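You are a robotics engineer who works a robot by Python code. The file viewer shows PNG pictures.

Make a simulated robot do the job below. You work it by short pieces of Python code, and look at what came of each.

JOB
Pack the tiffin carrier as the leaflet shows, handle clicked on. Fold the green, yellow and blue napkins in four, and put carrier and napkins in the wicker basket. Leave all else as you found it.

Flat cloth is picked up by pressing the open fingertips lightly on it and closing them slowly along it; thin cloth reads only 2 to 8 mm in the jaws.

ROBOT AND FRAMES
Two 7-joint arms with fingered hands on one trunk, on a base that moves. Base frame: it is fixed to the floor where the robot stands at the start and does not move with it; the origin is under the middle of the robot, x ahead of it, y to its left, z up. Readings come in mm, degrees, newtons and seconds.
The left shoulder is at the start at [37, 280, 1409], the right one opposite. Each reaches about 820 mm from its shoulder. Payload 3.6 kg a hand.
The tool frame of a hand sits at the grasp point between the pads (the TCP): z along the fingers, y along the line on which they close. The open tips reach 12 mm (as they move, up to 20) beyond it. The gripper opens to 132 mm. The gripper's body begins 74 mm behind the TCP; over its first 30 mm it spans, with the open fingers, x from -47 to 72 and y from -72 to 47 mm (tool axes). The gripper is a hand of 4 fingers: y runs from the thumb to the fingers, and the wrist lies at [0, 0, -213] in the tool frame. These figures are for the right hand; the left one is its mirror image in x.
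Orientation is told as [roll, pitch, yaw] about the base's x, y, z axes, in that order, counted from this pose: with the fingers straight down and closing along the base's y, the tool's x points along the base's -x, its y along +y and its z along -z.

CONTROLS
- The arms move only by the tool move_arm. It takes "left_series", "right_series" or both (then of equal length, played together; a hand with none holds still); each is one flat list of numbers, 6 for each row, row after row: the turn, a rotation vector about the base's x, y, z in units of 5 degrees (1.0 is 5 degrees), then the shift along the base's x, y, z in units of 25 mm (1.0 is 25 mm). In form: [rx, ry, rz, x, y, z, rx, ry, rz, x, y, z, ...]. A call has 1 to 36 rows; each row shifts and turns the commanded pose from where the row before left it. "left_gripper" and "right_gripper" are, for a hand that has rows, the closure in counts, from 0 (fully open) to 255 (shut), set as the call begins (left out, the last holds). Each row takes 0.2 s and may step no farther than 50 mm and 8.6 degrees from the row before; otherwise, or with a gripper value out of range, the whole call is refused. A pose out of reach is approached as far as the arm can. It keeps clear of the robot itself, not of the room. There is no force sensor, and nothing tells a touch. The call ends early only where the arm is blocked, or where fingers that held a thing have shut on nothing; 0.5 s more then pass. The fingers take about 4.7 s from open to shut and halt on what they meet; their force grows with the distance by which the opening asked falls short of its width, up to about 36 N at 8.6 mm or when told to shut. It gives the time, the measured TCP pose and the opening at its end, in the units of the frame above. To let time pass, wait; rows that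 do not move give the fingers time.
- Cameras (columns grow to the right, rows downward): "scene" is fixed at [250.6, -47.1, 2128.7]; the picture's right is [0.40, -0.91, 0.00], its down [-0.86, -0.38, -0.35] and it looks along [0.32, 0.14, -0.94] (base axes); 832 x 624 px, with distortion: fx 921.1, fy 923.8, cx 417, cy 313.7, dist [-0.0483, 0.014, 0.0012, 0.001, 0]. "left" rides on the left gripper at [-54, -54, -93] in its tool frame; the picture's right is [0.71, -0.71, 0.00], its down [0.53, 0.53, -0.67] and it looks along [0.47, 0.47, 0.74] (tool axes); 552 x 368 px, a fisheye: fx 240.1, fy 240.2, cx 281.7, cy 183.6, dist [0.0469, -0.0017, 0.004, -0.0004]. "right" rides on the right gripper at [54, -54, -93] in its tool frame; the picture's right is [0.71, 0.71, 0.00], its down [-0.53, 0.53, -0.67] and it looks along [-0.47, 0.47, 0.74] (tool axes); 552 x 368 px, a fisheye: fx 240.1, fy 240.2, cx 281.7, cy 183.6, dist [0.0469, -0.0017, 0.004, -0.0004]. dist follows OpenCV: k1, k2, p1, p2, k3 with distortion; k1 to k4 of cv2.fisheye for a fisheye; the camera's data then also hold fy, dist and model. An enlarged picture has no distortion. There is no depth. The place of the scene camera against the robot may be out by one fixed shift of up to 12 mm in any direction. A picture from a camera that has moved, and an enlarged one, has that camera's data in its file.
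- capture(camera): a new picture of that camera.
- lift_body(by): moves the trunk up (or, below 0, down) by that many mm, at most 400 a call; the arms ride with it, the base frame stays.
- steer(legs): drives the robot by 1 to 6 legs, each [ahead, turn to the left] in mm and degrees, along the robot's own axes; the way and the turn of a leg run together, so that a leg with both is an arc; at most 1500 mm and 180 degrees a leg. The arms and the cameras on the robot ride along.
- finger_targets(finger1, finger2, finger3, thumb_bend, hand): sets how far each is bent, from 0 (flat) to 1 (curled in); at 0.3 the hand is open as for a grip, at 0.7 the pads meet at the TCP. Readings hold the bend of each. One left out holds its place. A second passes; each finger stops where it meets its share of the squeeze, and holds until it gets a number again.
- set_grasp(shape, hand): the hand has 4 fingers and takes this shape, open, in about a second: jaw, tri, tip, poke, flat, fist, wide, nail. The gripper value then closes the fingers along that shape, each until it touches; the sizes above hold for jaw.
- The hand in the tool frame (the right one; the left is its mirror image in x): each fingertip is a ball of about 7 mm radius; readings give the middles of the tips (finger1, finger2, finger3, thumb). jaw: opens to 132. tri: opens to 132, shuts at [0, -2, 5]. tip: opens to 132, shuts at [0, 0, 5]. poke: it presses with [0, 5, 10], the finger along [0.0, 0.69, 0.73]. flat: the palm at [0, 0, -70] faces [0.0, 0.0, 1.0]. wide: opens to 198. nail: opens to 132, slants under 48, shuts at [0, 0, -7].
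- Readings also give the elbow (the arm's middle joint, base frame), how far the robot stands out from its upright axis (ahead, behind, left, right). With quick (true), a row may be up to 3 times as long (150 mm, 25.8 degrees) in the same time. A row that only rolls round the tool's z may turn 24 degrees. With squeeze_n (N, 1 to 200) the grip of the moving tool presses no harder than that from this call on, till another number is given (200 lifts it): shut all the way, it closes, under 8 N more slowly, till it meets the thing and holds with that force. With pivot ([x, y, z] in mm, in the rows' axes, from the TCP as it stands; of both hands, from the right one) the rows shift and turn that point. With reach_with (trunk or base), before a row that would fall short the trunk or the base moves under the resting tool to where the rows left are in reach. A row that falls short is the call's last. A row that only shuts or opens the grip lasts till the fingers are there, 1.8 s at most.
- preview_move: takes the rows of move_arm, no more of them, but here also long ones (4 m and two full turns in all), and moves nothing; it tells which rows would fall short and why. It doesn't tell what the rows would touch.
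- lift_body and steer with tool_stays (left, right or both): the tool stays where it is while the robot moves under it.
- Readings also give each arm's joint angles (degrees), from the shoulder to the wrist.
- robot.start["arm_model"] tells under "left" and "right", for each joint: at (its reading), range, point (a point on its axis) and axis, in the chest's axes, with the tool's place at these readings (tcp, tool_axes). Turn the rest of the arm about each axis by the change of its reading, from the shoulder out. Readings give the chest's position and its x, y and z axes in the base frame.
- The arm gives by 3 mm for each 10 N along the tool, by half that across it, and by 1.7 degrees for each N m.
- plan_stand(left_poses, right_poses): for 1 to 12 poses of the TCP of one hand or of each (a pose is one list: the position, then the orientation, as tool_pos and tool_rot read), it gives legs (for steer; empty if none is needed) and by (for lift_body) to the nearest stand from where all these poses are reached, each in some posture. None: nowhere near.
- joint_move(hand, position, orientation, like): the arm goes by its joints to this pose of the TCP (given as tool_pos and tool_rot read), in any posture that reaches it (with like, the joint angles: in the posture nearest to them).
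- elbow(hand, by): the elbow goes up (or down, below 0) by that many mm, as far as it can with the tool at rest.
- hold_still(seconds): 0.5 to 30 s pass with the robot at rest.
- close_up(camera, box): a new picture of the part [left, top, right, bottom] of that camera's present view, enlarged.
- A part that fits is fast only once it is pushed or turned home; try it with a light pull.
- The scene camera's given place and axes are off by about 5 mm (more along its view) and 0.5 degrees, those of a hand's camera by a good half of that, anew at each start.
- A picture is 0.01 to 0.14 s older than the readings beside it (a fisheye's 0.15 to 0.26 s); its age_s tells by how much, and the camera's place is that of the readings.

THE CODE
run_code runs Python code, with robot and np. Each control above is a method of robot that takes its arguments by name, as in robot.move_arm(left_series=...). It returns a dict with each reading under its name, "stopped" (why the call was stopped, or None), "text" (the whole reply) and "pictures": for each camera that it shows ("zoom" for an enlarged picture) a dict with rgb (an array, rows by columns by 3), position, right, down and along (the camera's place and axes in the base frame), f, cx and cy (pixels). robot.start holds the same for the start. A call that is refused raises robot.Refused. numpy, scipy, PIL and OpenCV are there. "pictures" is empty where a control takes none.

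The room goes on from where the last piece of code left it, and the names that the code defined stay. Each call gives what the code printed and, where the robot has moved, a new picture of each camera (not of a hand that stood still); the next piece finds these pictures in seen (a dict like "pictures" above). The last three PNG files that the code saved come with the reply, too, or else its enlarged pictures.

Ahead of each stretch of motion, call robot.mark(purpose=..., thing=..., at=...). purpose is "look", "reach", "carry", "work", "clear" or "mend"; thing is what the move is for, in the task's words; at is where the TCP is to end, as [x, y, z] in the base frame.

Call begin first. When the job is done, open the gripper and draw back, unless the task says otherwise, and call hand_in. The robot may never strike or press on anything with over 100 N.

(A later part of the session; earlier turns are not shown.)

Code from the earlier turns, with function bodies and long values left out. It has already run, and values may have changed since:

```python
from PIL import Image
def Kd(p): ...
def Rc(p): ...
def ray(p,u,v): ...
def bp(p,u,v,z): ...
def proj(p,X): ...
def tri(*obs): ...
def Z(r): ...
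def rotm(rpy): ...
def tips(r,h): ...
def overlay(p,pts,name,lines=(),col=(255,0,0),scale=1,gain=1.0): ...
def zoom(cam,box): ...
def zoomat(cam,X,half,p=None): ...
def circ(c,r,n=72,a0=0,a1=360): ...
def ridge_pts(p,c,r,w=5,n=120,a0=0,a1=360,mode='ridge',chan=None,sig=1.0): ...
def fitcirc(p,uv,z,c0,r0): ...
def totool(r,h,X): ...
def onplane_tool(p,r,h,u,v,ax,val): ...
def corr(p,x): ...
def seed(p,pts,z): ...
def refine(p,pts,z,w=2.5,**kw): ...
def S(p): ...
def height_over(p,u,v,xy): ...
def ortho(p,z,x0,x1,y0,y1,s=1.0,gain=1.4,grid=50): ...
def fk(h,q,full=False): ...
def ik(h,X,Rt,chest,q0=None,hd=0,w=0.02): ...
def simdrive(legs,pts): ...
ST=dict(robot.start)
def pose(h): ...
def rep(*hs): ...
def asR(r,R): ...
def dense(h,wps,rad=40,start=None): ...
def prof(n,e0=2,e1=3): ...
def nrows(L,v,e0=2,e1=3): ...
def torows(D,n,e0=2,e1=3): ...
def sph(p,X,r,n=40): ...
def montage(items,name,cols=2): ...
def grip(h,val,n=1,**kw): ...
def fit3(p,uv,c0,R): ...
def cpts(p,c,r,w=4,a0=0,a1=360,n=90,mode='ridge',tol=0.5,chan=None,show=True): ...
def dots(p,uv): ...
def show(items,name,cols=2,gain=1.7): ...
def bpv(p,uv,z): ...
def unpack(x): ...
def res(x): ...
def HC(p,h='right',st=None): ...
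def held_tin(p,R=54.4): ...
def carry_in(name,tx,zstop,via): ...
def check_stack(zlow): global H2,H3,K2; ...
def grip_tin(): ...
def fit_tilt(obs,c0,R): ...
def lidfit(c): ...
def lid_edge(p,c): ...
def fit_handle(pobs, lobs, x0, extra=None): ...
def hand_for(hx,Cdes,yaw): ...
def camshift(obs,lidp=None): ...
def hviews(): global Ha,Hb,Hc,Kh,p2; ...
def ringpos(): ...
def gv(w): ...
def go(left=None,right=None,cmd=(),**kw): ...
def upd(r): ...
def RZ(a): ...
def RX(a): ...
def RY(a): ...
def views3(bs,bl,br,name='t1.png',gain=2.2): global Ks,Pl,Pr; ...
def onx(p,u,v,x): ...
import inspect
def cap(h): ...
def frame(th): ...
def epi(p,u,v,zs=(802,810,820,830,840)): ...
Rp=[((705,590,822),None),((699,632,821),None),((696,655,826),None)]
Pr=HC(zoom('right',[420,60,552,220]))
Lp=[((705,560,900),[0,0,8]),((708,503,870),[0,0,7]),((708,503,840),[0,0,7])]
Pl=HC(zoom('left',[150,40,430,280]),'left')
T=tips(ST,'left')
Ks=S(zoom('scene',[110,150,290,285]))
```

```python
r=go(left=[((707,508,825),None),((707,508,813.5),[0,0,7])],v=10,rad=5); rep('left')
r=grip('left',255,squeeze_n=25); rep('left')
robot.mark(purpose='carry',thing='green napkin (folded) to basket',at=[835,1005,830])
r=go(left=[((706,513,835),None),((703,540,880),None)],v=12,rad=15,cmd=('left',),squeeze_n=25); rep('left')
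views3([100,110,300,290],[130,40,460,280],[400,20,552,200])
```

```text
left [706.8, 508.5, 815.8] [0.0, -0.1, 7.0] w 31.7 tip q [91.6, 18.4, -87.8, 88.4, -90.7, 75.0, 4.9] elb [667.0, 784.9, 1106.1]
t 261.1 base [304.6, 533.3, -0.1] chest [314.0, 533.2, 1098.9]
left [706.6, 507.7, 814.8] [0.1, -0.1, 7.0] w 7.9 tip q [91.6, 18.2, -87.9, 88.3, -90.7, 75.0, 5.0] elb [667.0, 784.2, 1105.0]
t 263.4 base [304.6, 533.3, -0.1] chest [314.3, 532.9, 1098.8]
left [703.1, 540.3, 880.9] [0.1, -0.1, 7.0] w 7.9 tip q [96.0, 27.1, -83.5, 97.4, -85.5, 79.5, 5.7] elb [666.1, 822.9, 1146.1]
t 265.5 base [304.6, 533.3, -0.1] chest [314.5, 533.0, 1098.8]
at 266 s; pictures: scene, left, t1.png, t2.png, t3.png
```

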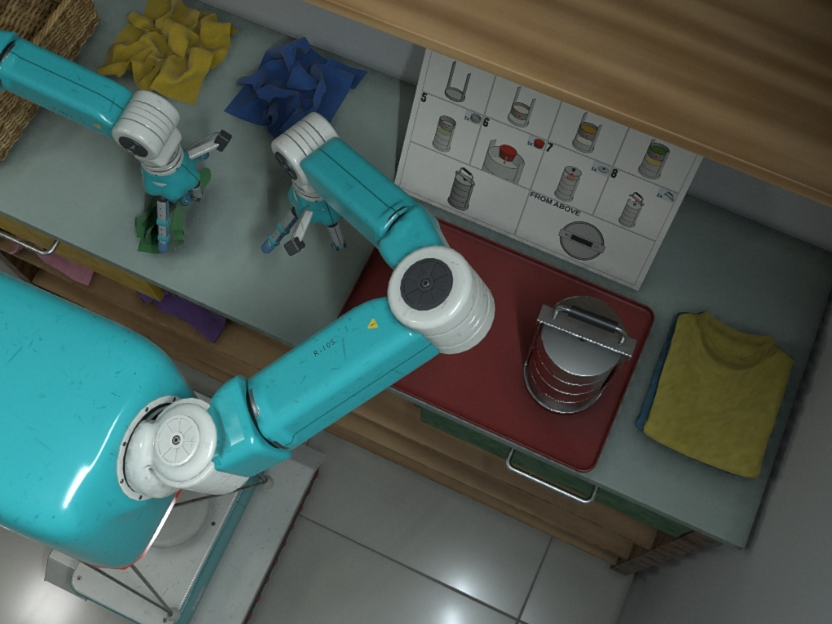

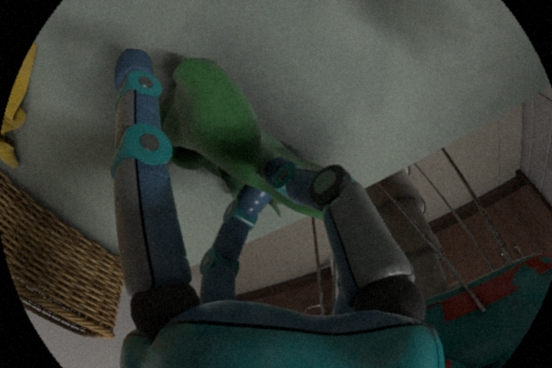

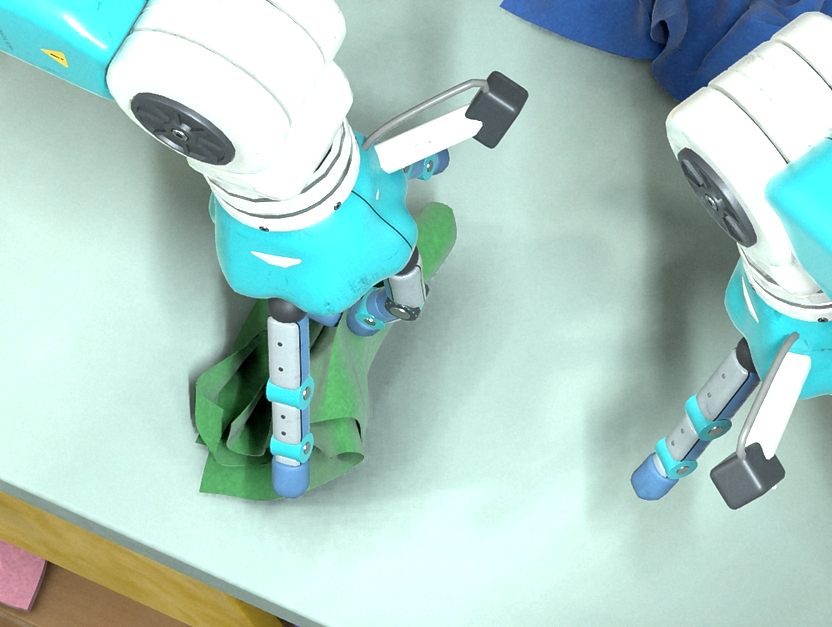

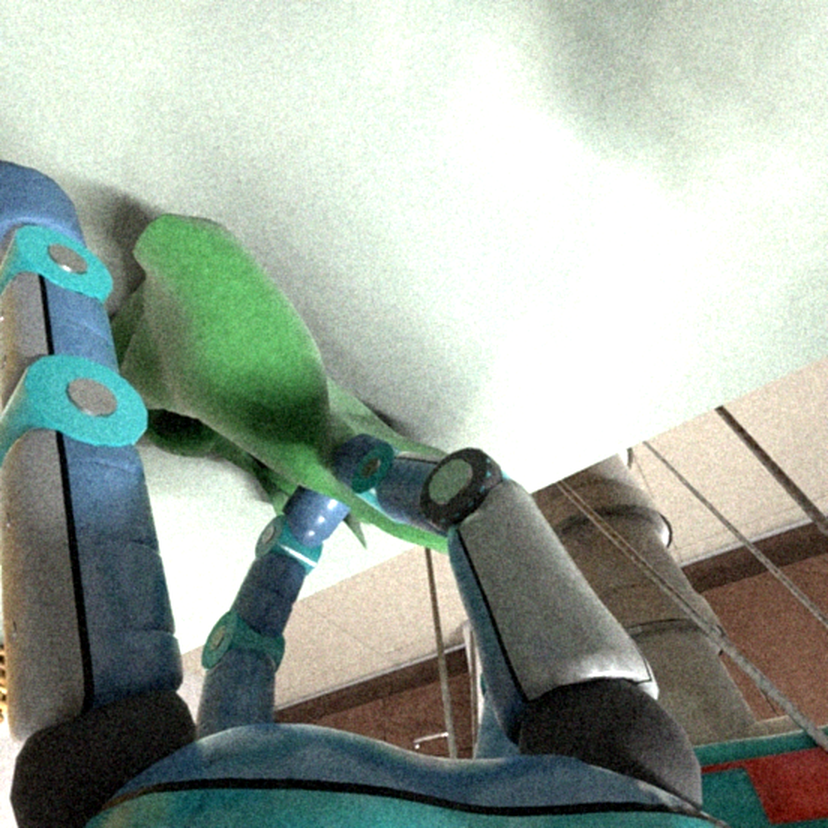

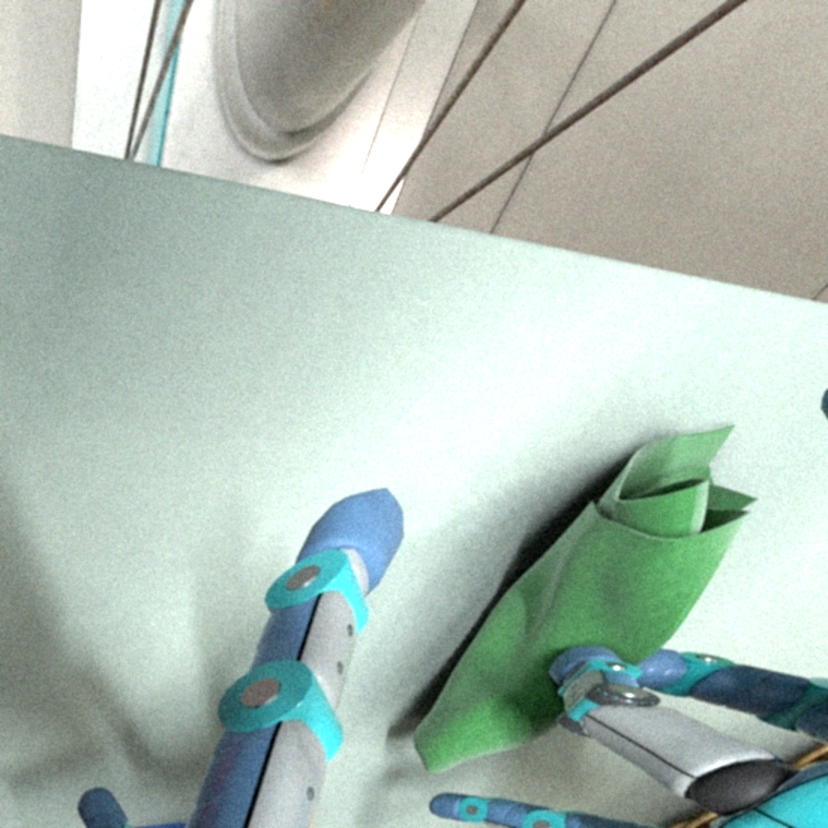

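```python
Rb=lambda t,yaw=-90: RY(-t)@rotm([0,0,yaw])
Lp1=[((702,590,960),None),((735,720,1050),[0,0,-30]),((800,880,1078),Rb(8,-70))]
Lp2=[((900,1005,1070),Rb(22)),((935,1005,1010),Rb(25)),((938,1005,935),Rb(25)),((880,1005,890),Rb(22)),((835,1005,830),Rb(15))]
go(left=Lp1+Lp2,v=45,dry=True)
for j in robot.start['arm_model']['left']['joints'] if 'joints' in robot.start['arm_model']['left'] else []: print(j['range'])
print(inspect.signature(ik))
for X,R in [((800,880,1078),Rb(8,-70))]+Lp2:
    try: print(X,ik('left',np.array(X,float),R,np.array(ST['chest']['position']) if isinstance(ST.get('chest'),dict) else np.array([314.5,533,1099])))
    except Exception as e: print(e); break
```

```text
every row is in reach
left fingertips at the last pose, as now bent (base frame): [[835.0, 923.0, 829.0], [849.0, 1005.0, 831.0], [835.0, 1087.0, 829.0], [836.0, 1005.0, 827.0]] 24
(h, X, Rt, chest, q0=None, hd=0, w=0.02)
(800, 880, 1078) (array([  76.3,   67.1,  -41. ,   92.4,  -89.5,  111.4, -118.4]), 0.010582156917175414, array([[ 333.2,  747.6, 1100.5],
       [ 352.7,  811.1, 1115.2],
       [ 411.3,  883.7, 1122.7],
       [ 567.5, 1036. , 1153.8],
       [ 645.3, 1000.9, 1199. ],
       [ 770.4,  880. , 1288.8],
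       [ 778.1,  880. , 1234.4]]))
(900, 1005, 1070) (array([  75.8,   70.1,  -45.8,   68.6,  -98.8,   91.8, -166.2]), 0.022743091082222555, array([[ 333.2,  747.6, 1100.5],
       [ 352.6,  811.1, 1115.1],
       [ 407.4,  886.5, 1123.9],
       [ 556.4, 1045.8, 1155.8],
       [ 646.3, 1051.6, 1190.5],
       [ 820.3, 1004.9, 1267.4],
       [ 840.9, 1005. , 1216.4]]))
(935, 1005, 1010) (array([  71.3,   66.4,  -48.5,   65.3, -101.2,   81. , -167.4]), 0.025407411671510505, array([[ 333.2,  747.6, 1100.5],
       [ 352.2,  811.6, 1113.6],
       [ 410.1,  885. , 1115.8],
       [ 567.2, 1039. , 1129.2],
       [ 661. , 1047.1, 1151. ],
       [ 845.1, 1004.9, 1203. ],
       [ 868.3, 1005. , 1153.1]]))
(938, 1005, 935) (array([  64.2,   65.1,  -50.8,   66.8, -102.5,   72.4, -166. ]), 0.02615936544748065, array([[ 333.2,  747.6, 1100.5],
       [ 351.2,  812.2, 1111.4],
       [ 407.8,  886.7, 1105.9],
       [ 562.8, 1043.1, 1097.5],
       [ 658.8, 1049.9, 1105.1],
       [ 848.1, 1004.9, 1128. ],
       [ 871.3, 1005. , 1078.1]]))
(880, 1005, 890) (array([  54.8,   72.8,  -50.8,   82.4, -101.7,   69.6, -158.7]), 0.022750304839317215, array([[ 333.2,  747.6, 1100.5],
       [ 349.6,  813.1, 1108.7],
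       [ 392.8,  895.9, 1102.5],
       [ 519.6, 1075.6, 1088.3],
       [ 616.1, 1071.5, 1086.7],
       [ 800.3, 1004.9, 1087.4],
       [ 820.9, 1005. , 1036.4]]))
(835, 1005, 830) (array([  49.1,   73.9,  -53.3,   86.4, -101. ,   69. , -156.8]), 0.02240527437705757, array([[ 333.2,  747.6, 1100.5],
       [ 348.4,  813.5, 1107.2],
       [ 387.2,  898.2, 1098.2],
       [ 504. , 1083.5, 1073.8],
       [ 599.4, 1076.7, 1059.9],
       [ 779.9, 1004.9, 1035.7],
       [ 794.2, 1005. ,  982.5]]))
at 266 s; pictures: scene
```

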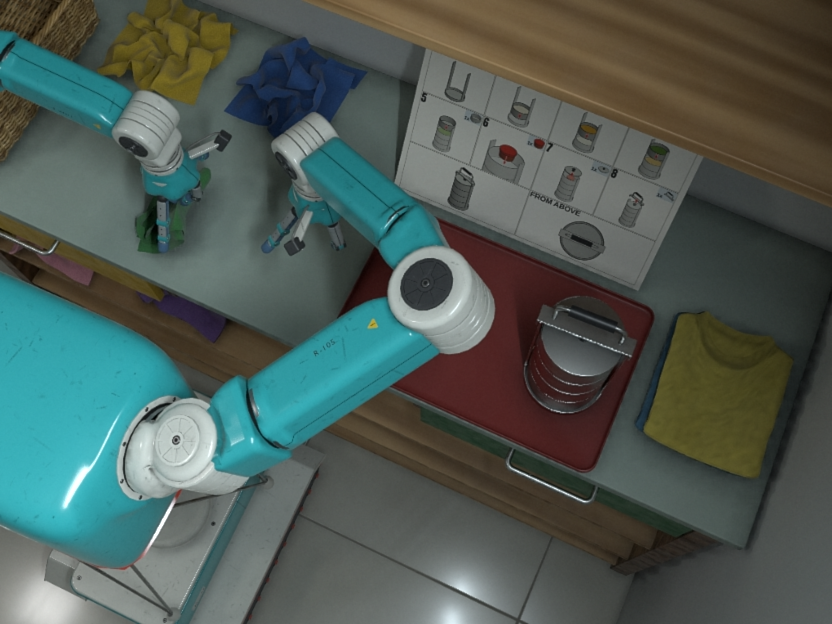

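```python
r=go(left=Lp1,v=30,squeeze_n=25); rep('left')
Pl=cap('left'); overlay(Pl,[],'t2.png',gain=2.6,scale=1.8)
Pr=HC(zoom('right',[440,170,552,330])); overlay(Pr,[],'t3.png',gain=2.8,scale=1.5)
```

```text
left [799.7, 879.7, 1077.3] [7.7, -2.9, -69.9] w 7.7 tip q [93.5, 75.6, -64.6, 93.7, -79.0, 98.8, -119.1] elb [543.9, 1042.9, 1207.1]
t 269.8 base [304.6, 533.3, -0.1] chest [314.4, 533.0, 1098.9]
at 270 s; pictures: scene, left, t2.png, t3.png
```

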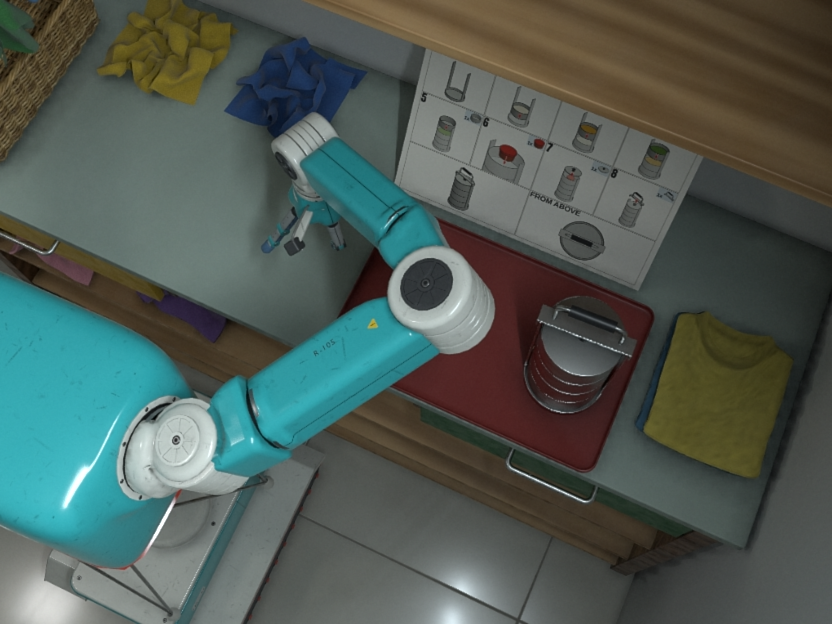

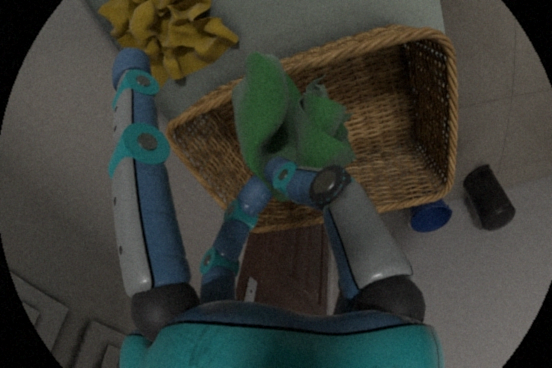

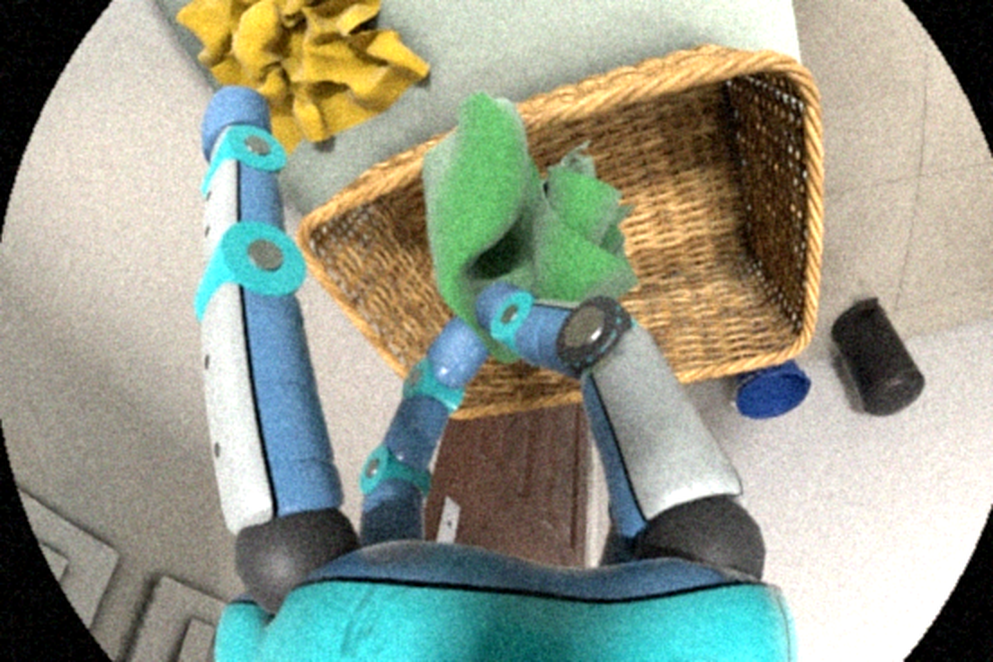

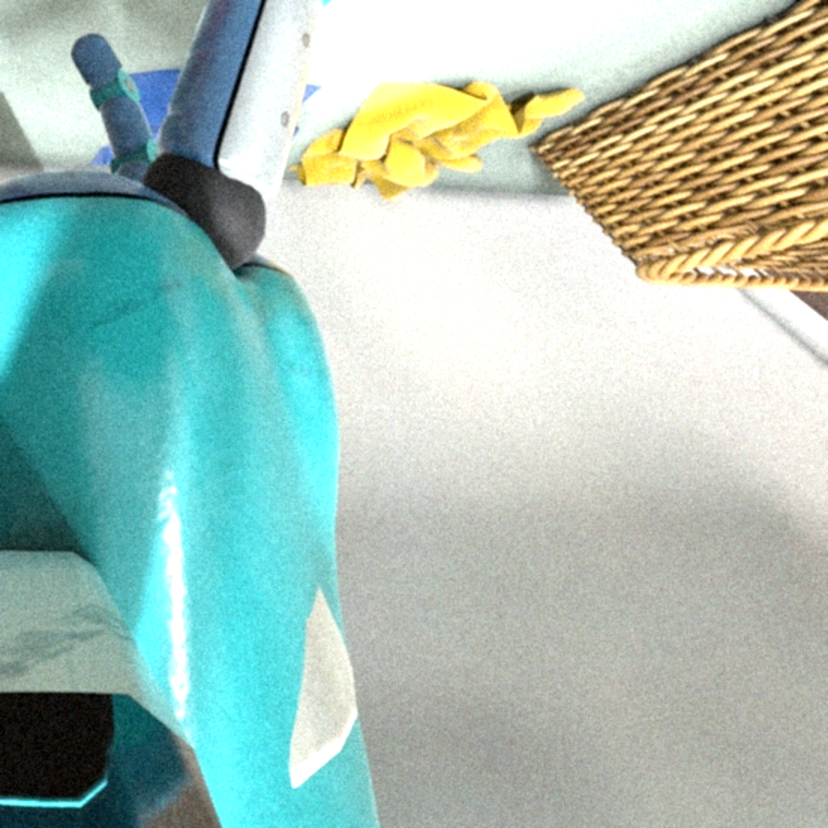

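```python
a=ortho(Pl,928,620,1020,850,1170,1.5,gain=2.6); b=ortho(Pl,808,620,1020,850,1170,1.5,gain=3.2)
im=Image.new('RGB',(a.width*2,a.height)); im.paste(a,(0,0)); im.paste(b,(a.width,0)); im.save('t1.png')
Ks=S(zoom('scene',[0,0,100,90])); overlay(Ks,[],'t2.png',gain=2.6)
Pl2=HC(zoom('left',[215,35,375,195]),'left'); overlay(Pl2,[],'t3.png',gain=2.8,scale=1.5)
```

```text
at 271 s; pictures: t1.png, t2.png, t3.png
```

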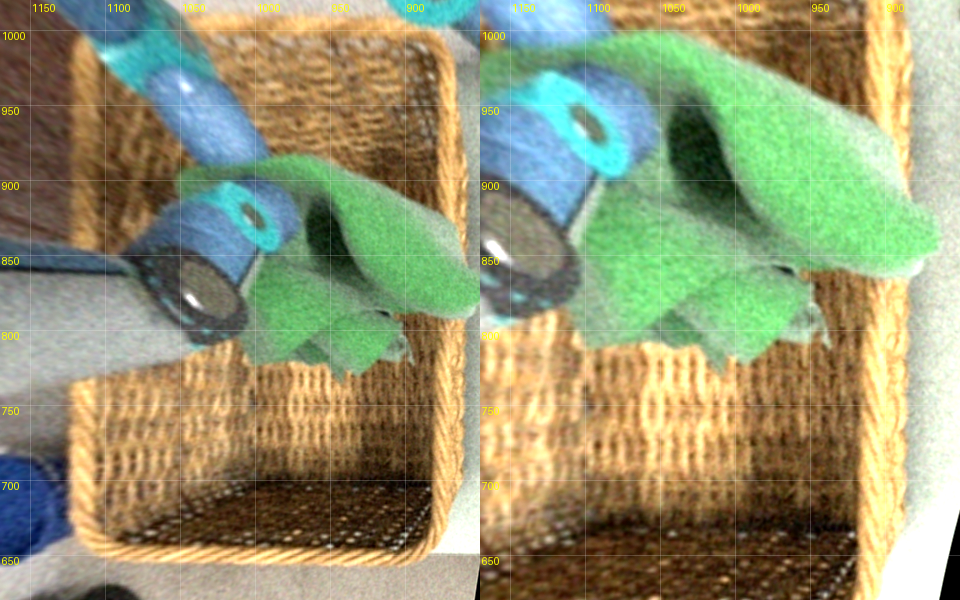

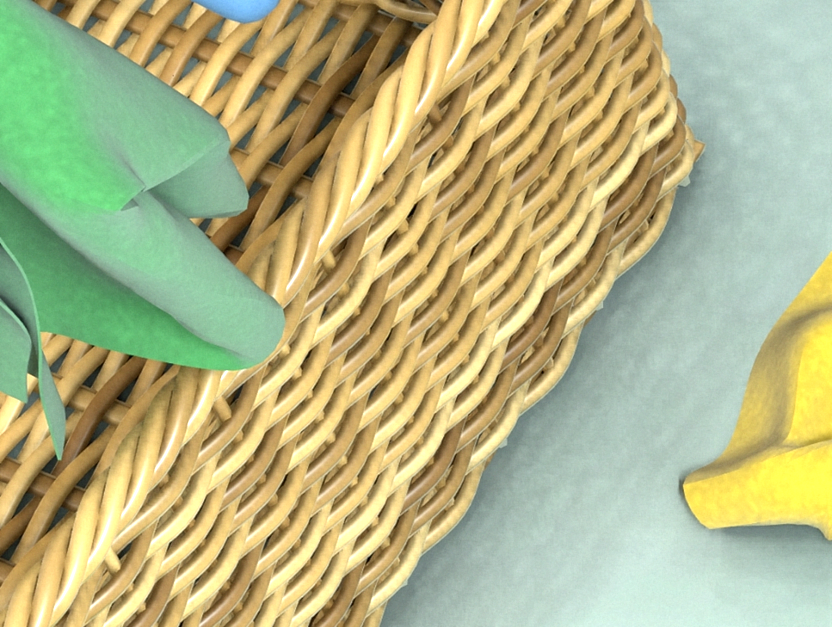

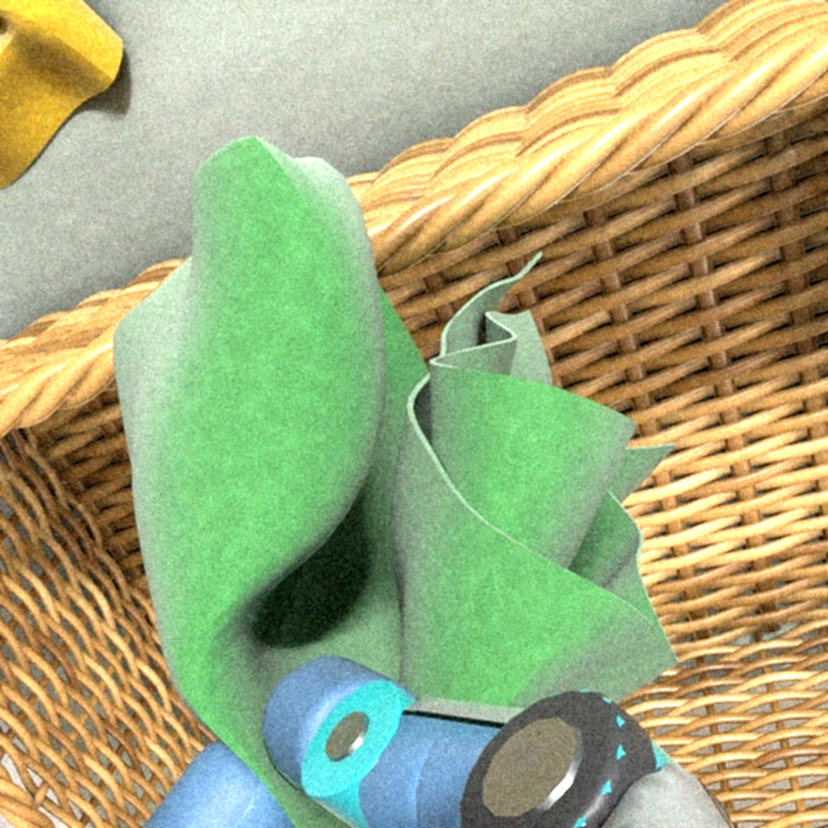

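```python
r=go(left=[((890,998,1078),Rb(20)),((948,998,1050),Rb(25)),((950,998,975),Rb(25))],v=26,rad=35,squeeze_n=25); rep('left')
Pl=cap('left'); overlay(Pl,[],'t2.png',gain=3,scale=1.8)
a=ortho(Pl,928,720,1060,850,1170,1.5,gain=3); b=ortho(Pl,808,720,1060,850,1170,1.5,gain=3.6)
im=Image.new('RGB',(a.width*2,a.height)); im.paste(a,(0,0)); im.paste(b,(a.width,0)); im.save('t1.png')
```

```text
left [949.7, 998.2, 974.6] [24.8, 0.4, -90.3] w 7.7 tip q [79.1, 67.5, -64.8, 63.3, -93.4, 71.3, -166.8] elb [573.1, 1033.0, 1141.0]
t 274.4 base [304.6, 533.3, -0.1] chest [314.5, 533.0, 1098.9]
at 274 s; pictures: scene, left, t2.png, t1.png
```

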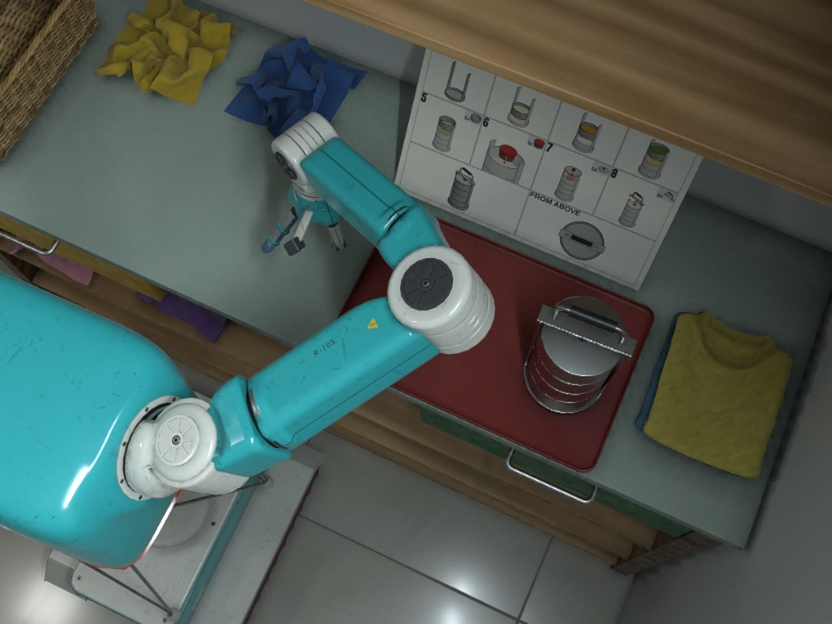

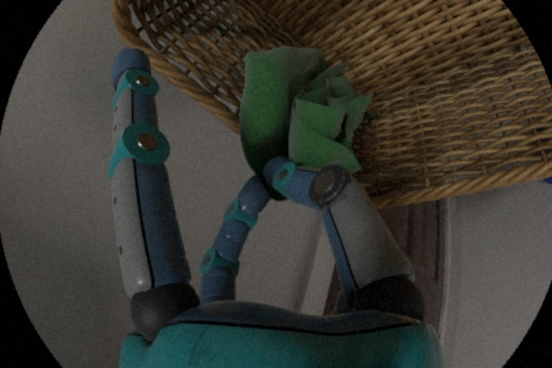

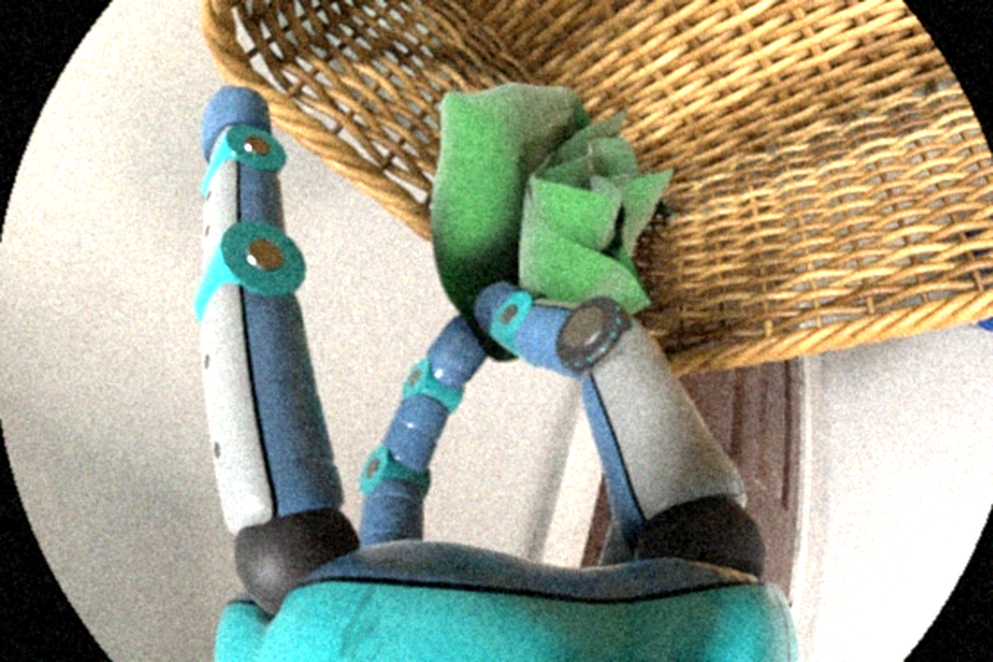

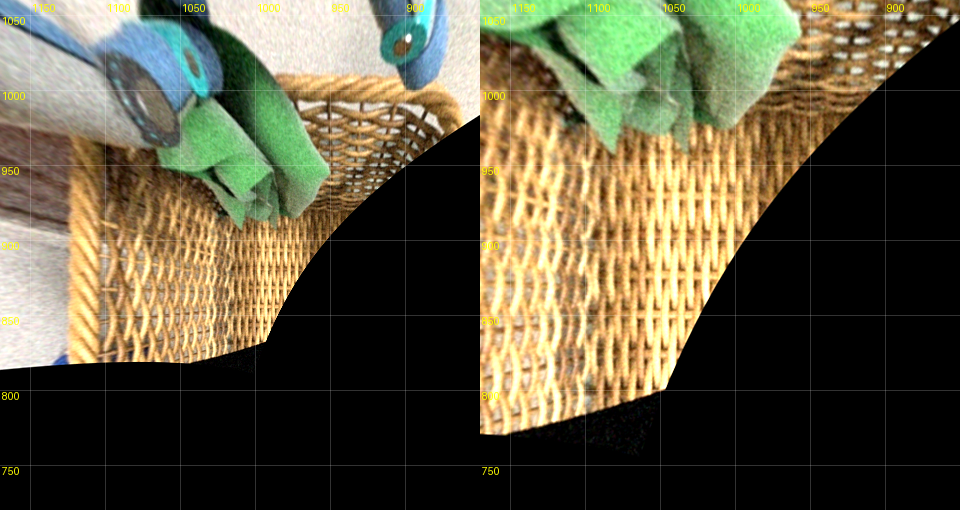

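```python
r=go(left=[((953,995,945),Rb(25)),((922,995,905),Rb(27)),((872,995,862),Rb(29)),((840,995,838),Rb(30)),((828,995,830),Rb(30))],v=15,rad=25,squeeze_n=25); rep('left')
Pl=cap('left'); overlay(Pl,[],'t2.png',gain=3.4,scale=1.8)
Pl2=HC(zoom('left',[150,20,400,240]),'left'); overlay(Pl2,[],'t3.png',gain=3.6,scale=1.5)
```

```text
left [827.8, 994.9, 830.1] [30.0, -0.3, -90.0] w 7.7 tip q [55.0, 85.6, -69.4, 101.9, -110.9, 44.4, -139.4] elb [470.9, 1102.1, 1118.1]
t 278.2 base [304.6, 533.3, -0.1] chest [314.4, 533.1, 1101.5]
at 278 s; pictures: scene, left, t2.png, t3.png
```

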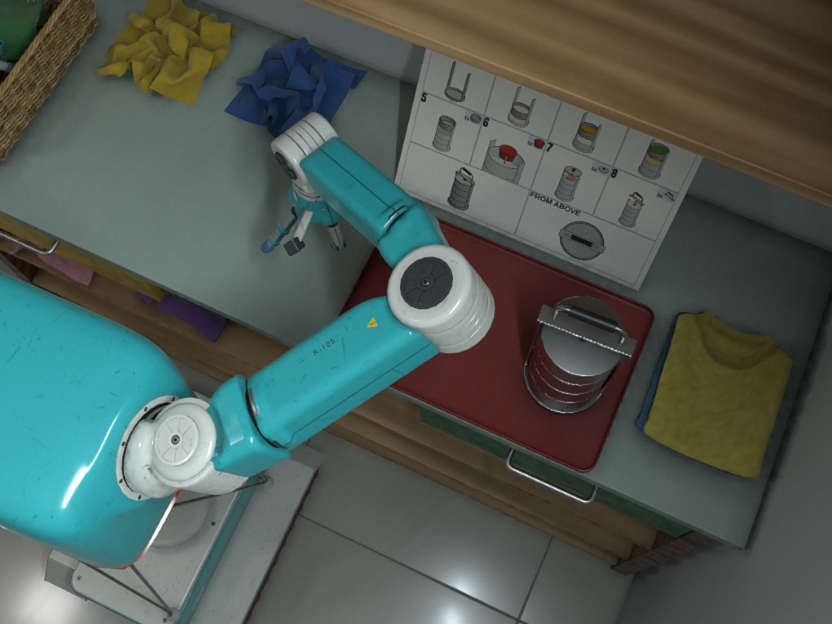

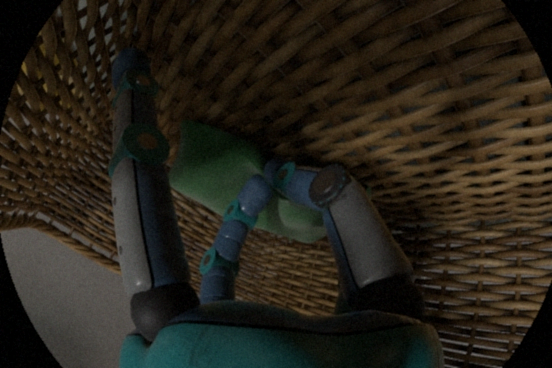

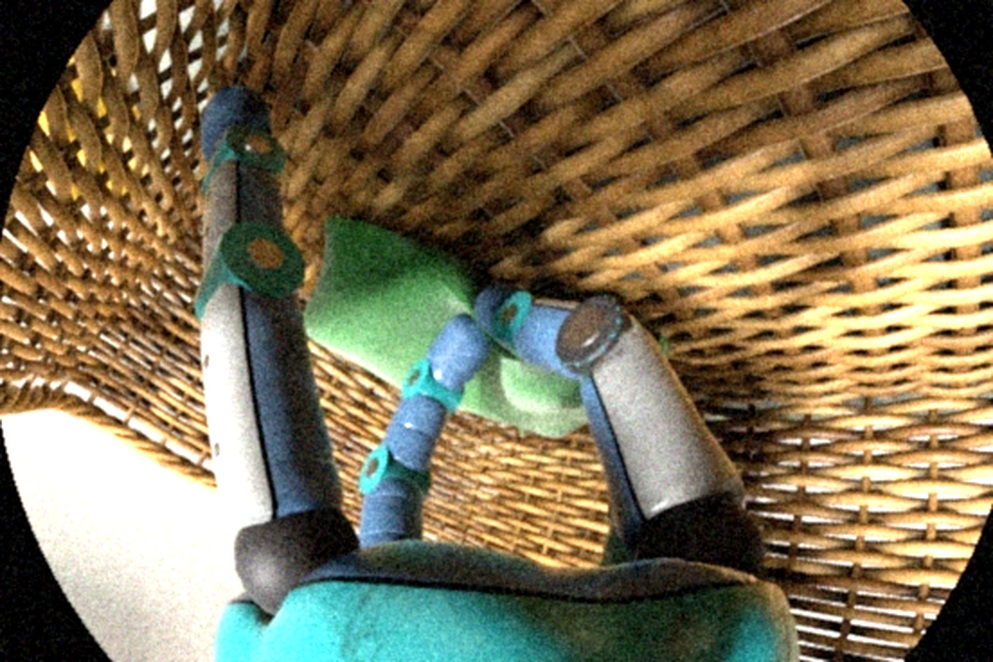

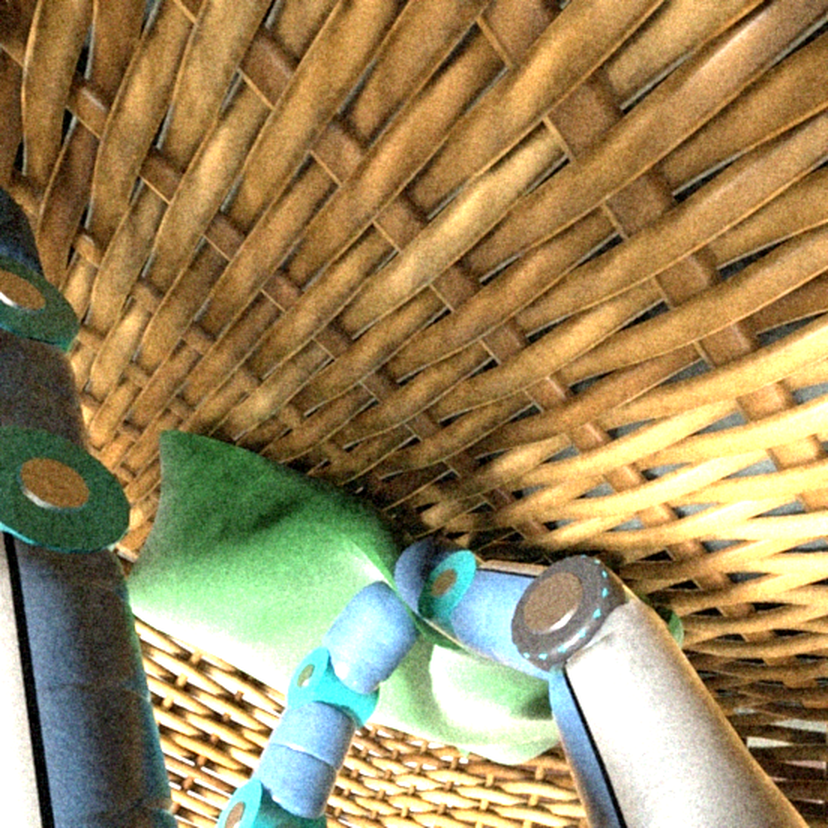

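```python
robot.mark(purpose='clear',thing='green napkin',at=[830,995,1000])
r=grip('left',gv(20),n=2); rep('left')
r=go(left=[((812,995,836),None),((805,995,880),Rb(22)),((830,995,985),Rb(5))],v=22,rad=15); rep('left')
Pl=cap('left'); overlay(Pl,[],'t2.png',gain=3.2,scale=1.8)
ortho(Pl,812,760,1000,880,1110,3,gain=3.6).save('t1.png')
Ks=S(zoom('scene',[0,0,80,70])); overlay(Ks,[],'t3.png',gain=2.8)
```

```text
left [827.8, 995.0, 830.9] [29.9, -0.3, -90.0] w 19.9 tip q [55.1, 85.7, -69.3, 101.9, -110.7, 44.5, -139.5] elb [470.9, 1102.1, 1118.1]
t 279.6 base [304.6, 533.3, -0.1] chest [314.3, 533.0, 1101.5]
left [830.2, 994.9, 985.0] [5.1, -0.2, -90.0] w 20.9 tip q [78.6, 77.7, -64.2, 79.4, -84.5, 91.5, -160.4] elb [531.0, 1065.0, 1163.1]
t 282.2 base [304.6, 533.3, -0.1] chest [314.5, 533.0, 1101.5]
at 282 s; pictures: scene, left, t2.png, t1.png, t3.png
```

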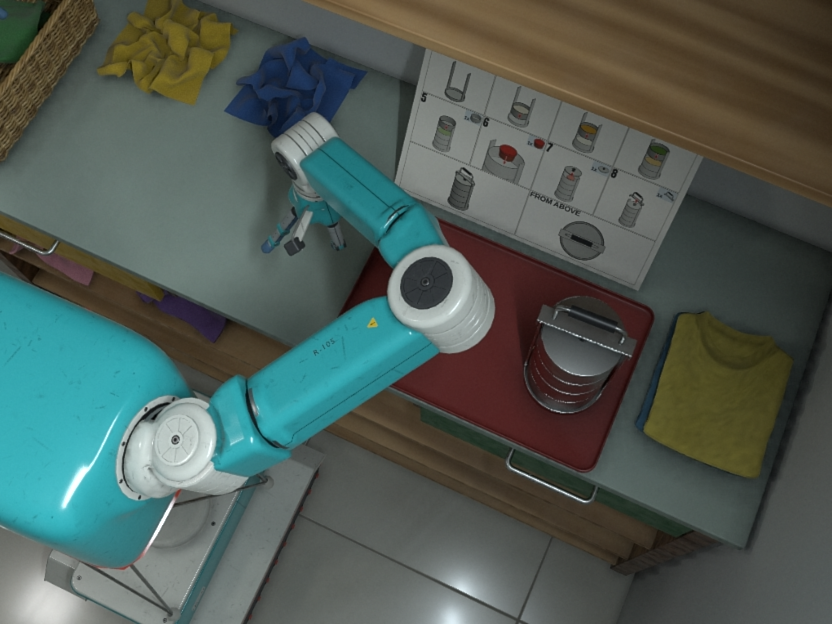

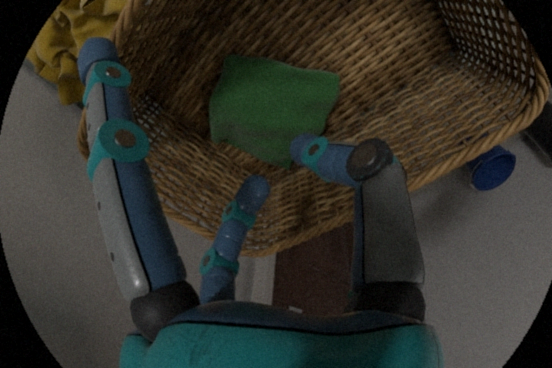

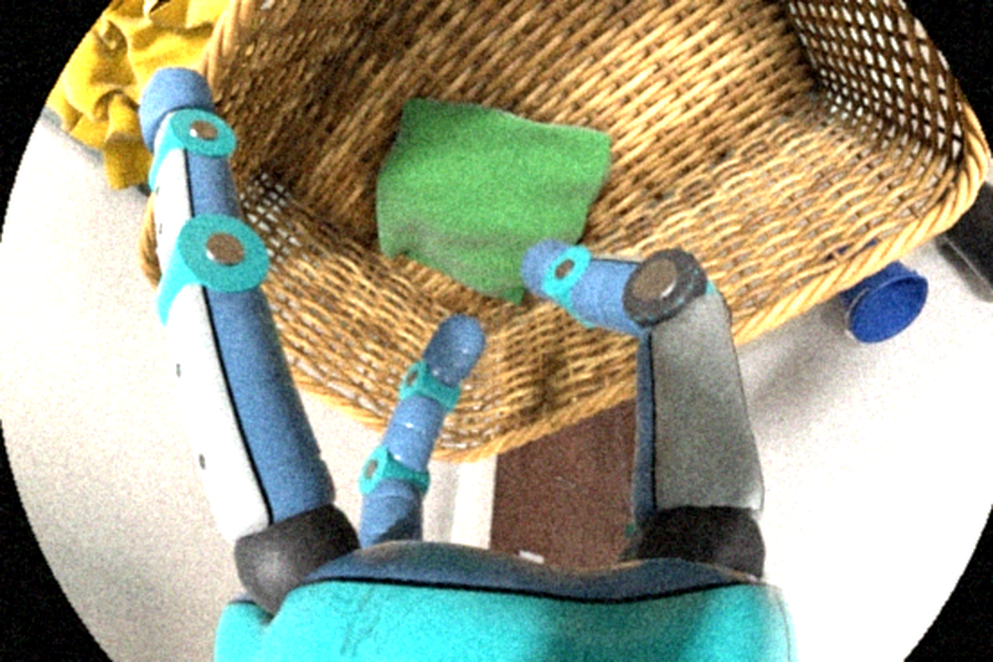

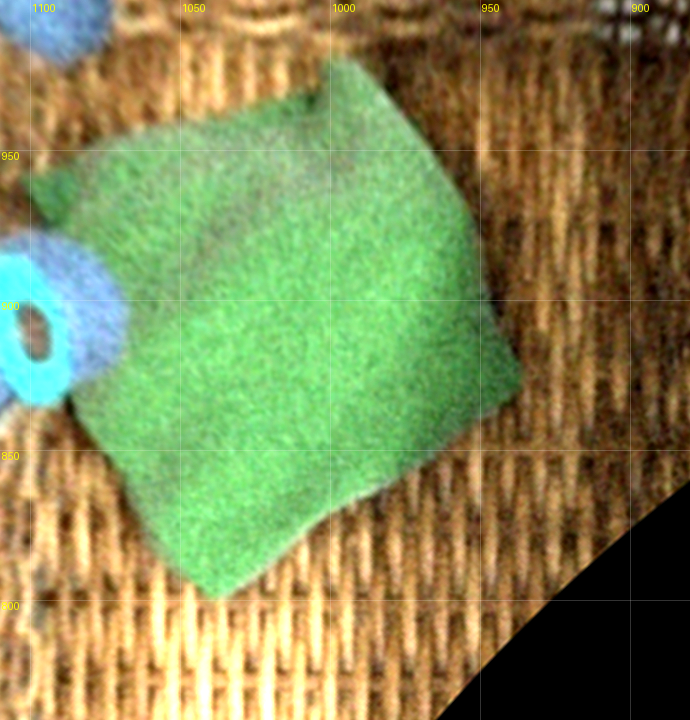

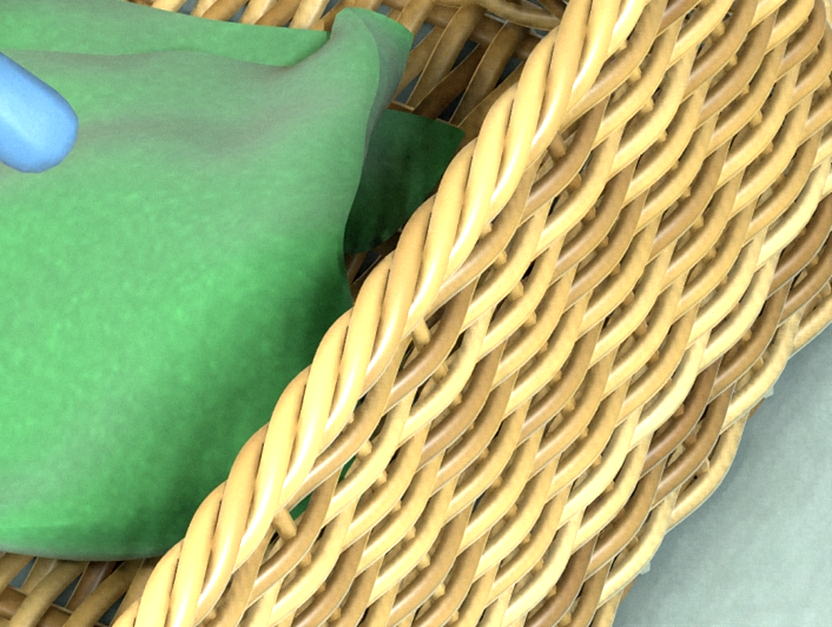

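```python
Pl2=HC(zoom('left',[195,40,355,180]),'left'); overlay(Pl2,[],'t2.png',gain=3.8,scale=1.5)
```

```text
at 282 s; pictures: t2.png
```

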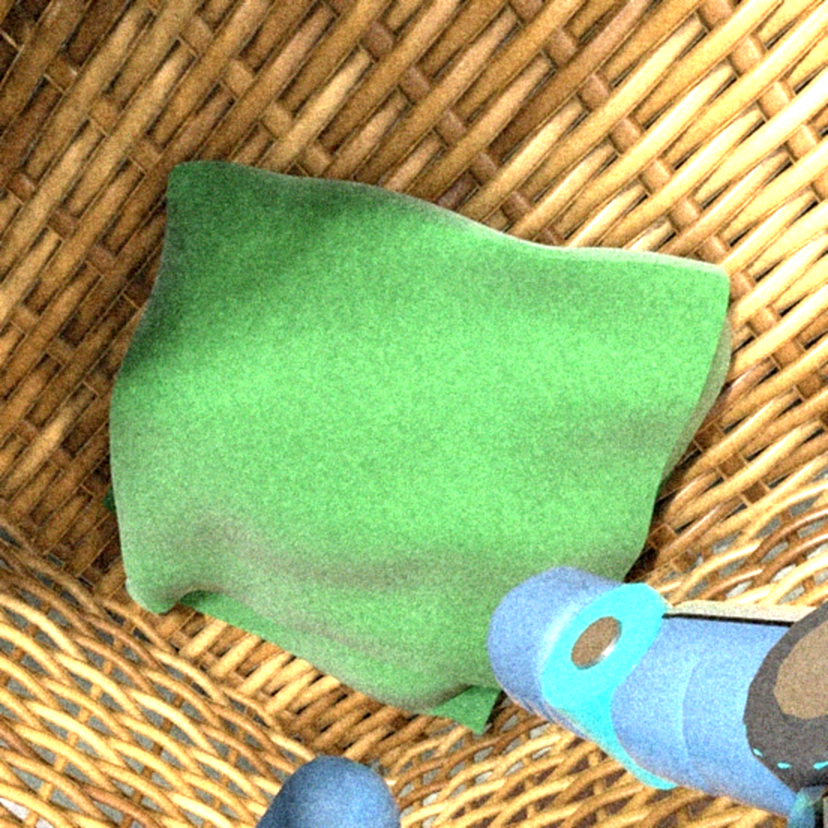

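```python
s=1.5
print(tri((Ks,345,12),(Pl2,160/s,610/s)), tri((Ks,410,32),(Pl2,127/s,585/s)), tri((Ks,460,128),(Pl2,104/s,502/s)), tri((Ks,328,32),(Pl2,198/s,592/s)))
for uv in [(170,168),(728,268),(482,735),(640,555),(112,400),(500,235)]: print(uv,[np.round(bp(Pl2,uv[0]/s,uv[1]/s,z)) for z in (810,830)])
for uv in [(360,200),(345,260),(352,300),(100,558)]: print(uv,[np.round(bp(Ks,*uv,z)) for z in (810,830)])
overlay(Pl2,[bp(Ks,360,200,z) for z in (810,820,830,840)]+[bp(Ks,100,558,z) for z in (810,820,830,840)],'t2.png',gain=3.8,scale=1.5)
```

```text
(array([961.3, 997.2, 826.3]), [4.6, 4.6]) (array([965.6, 987.1, 820.5]), [4.7, 4.7]) (array([952.5, 969.5, 814.2]), [4.1, 4.1]) (array([ 959.8, 1005.2,  814.3]), [2.3, 2.3])
(170, 168) [array([876., 936., 810.]), array([868., 937., 830.])]
(728, 268) [array([ 799., 1039.,  810.]), array([ 797., 1031.,  830.])]
(482, 735) [array([ 942., 1106.,  810.]), array([ 929., 1093.,  830.])]
(640, 555) [array([ 861., 1086.,  810.]), array([ 854., 1075.,  830.])]
(112, 400) [array([933., 956., 810.]), array([920., 955., 830.])]
(500, 235) [array([832., 997., 810.]), array([827., 993., 830.])]
(360, 200) [array([927., 979., 810.]), array([917., 963., 830.])]
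(345, 260) [array([914., 974., 810.]), array([904., 958., 830.])]
(352, 300) [array([906., 967., 810.]), array([896., 952., 830.])]
(100, 558) [array([834., 980., 810.]), array([825., 964., 830.])]
at 282 s; pictures: t2.png
```

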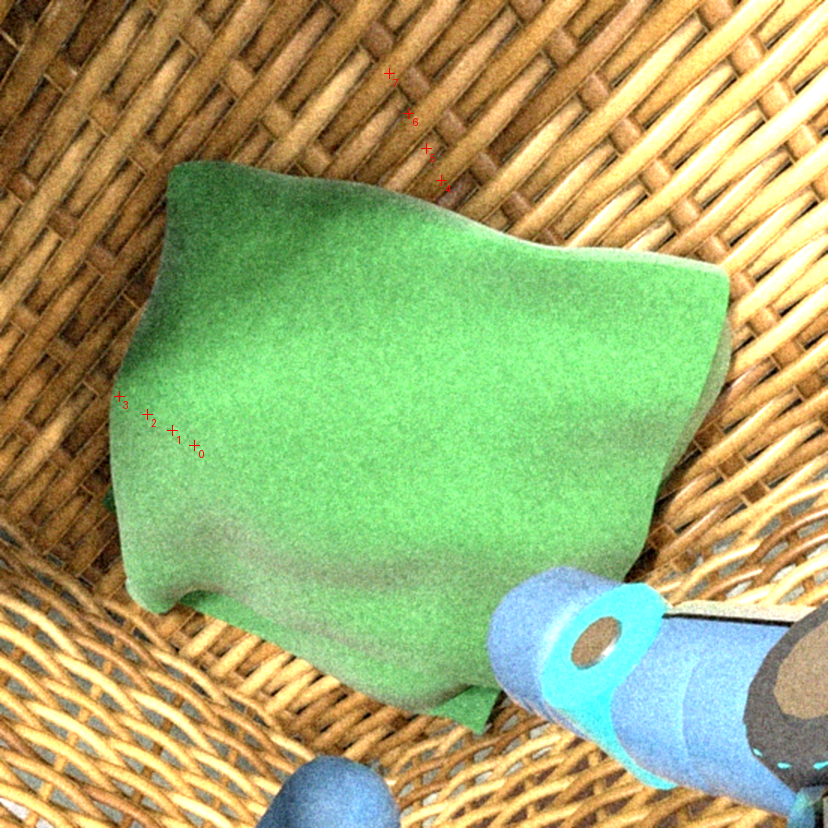

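```python
Ks=S(zoom('scene',[85,0,245,120])); overlay(Ks,[],'t1.png',gain=2.2)
ortho(Ks,805,860,1090,620,870,3.4,gain=2.2).save('t2.png')
Kb=S(zoom('scene',[215,25,375,160])); overlay(Kb,[],'t3.png',gain=3)
```

```text
at 282 s; pictures: t1.png, t2.png, t3.png
```

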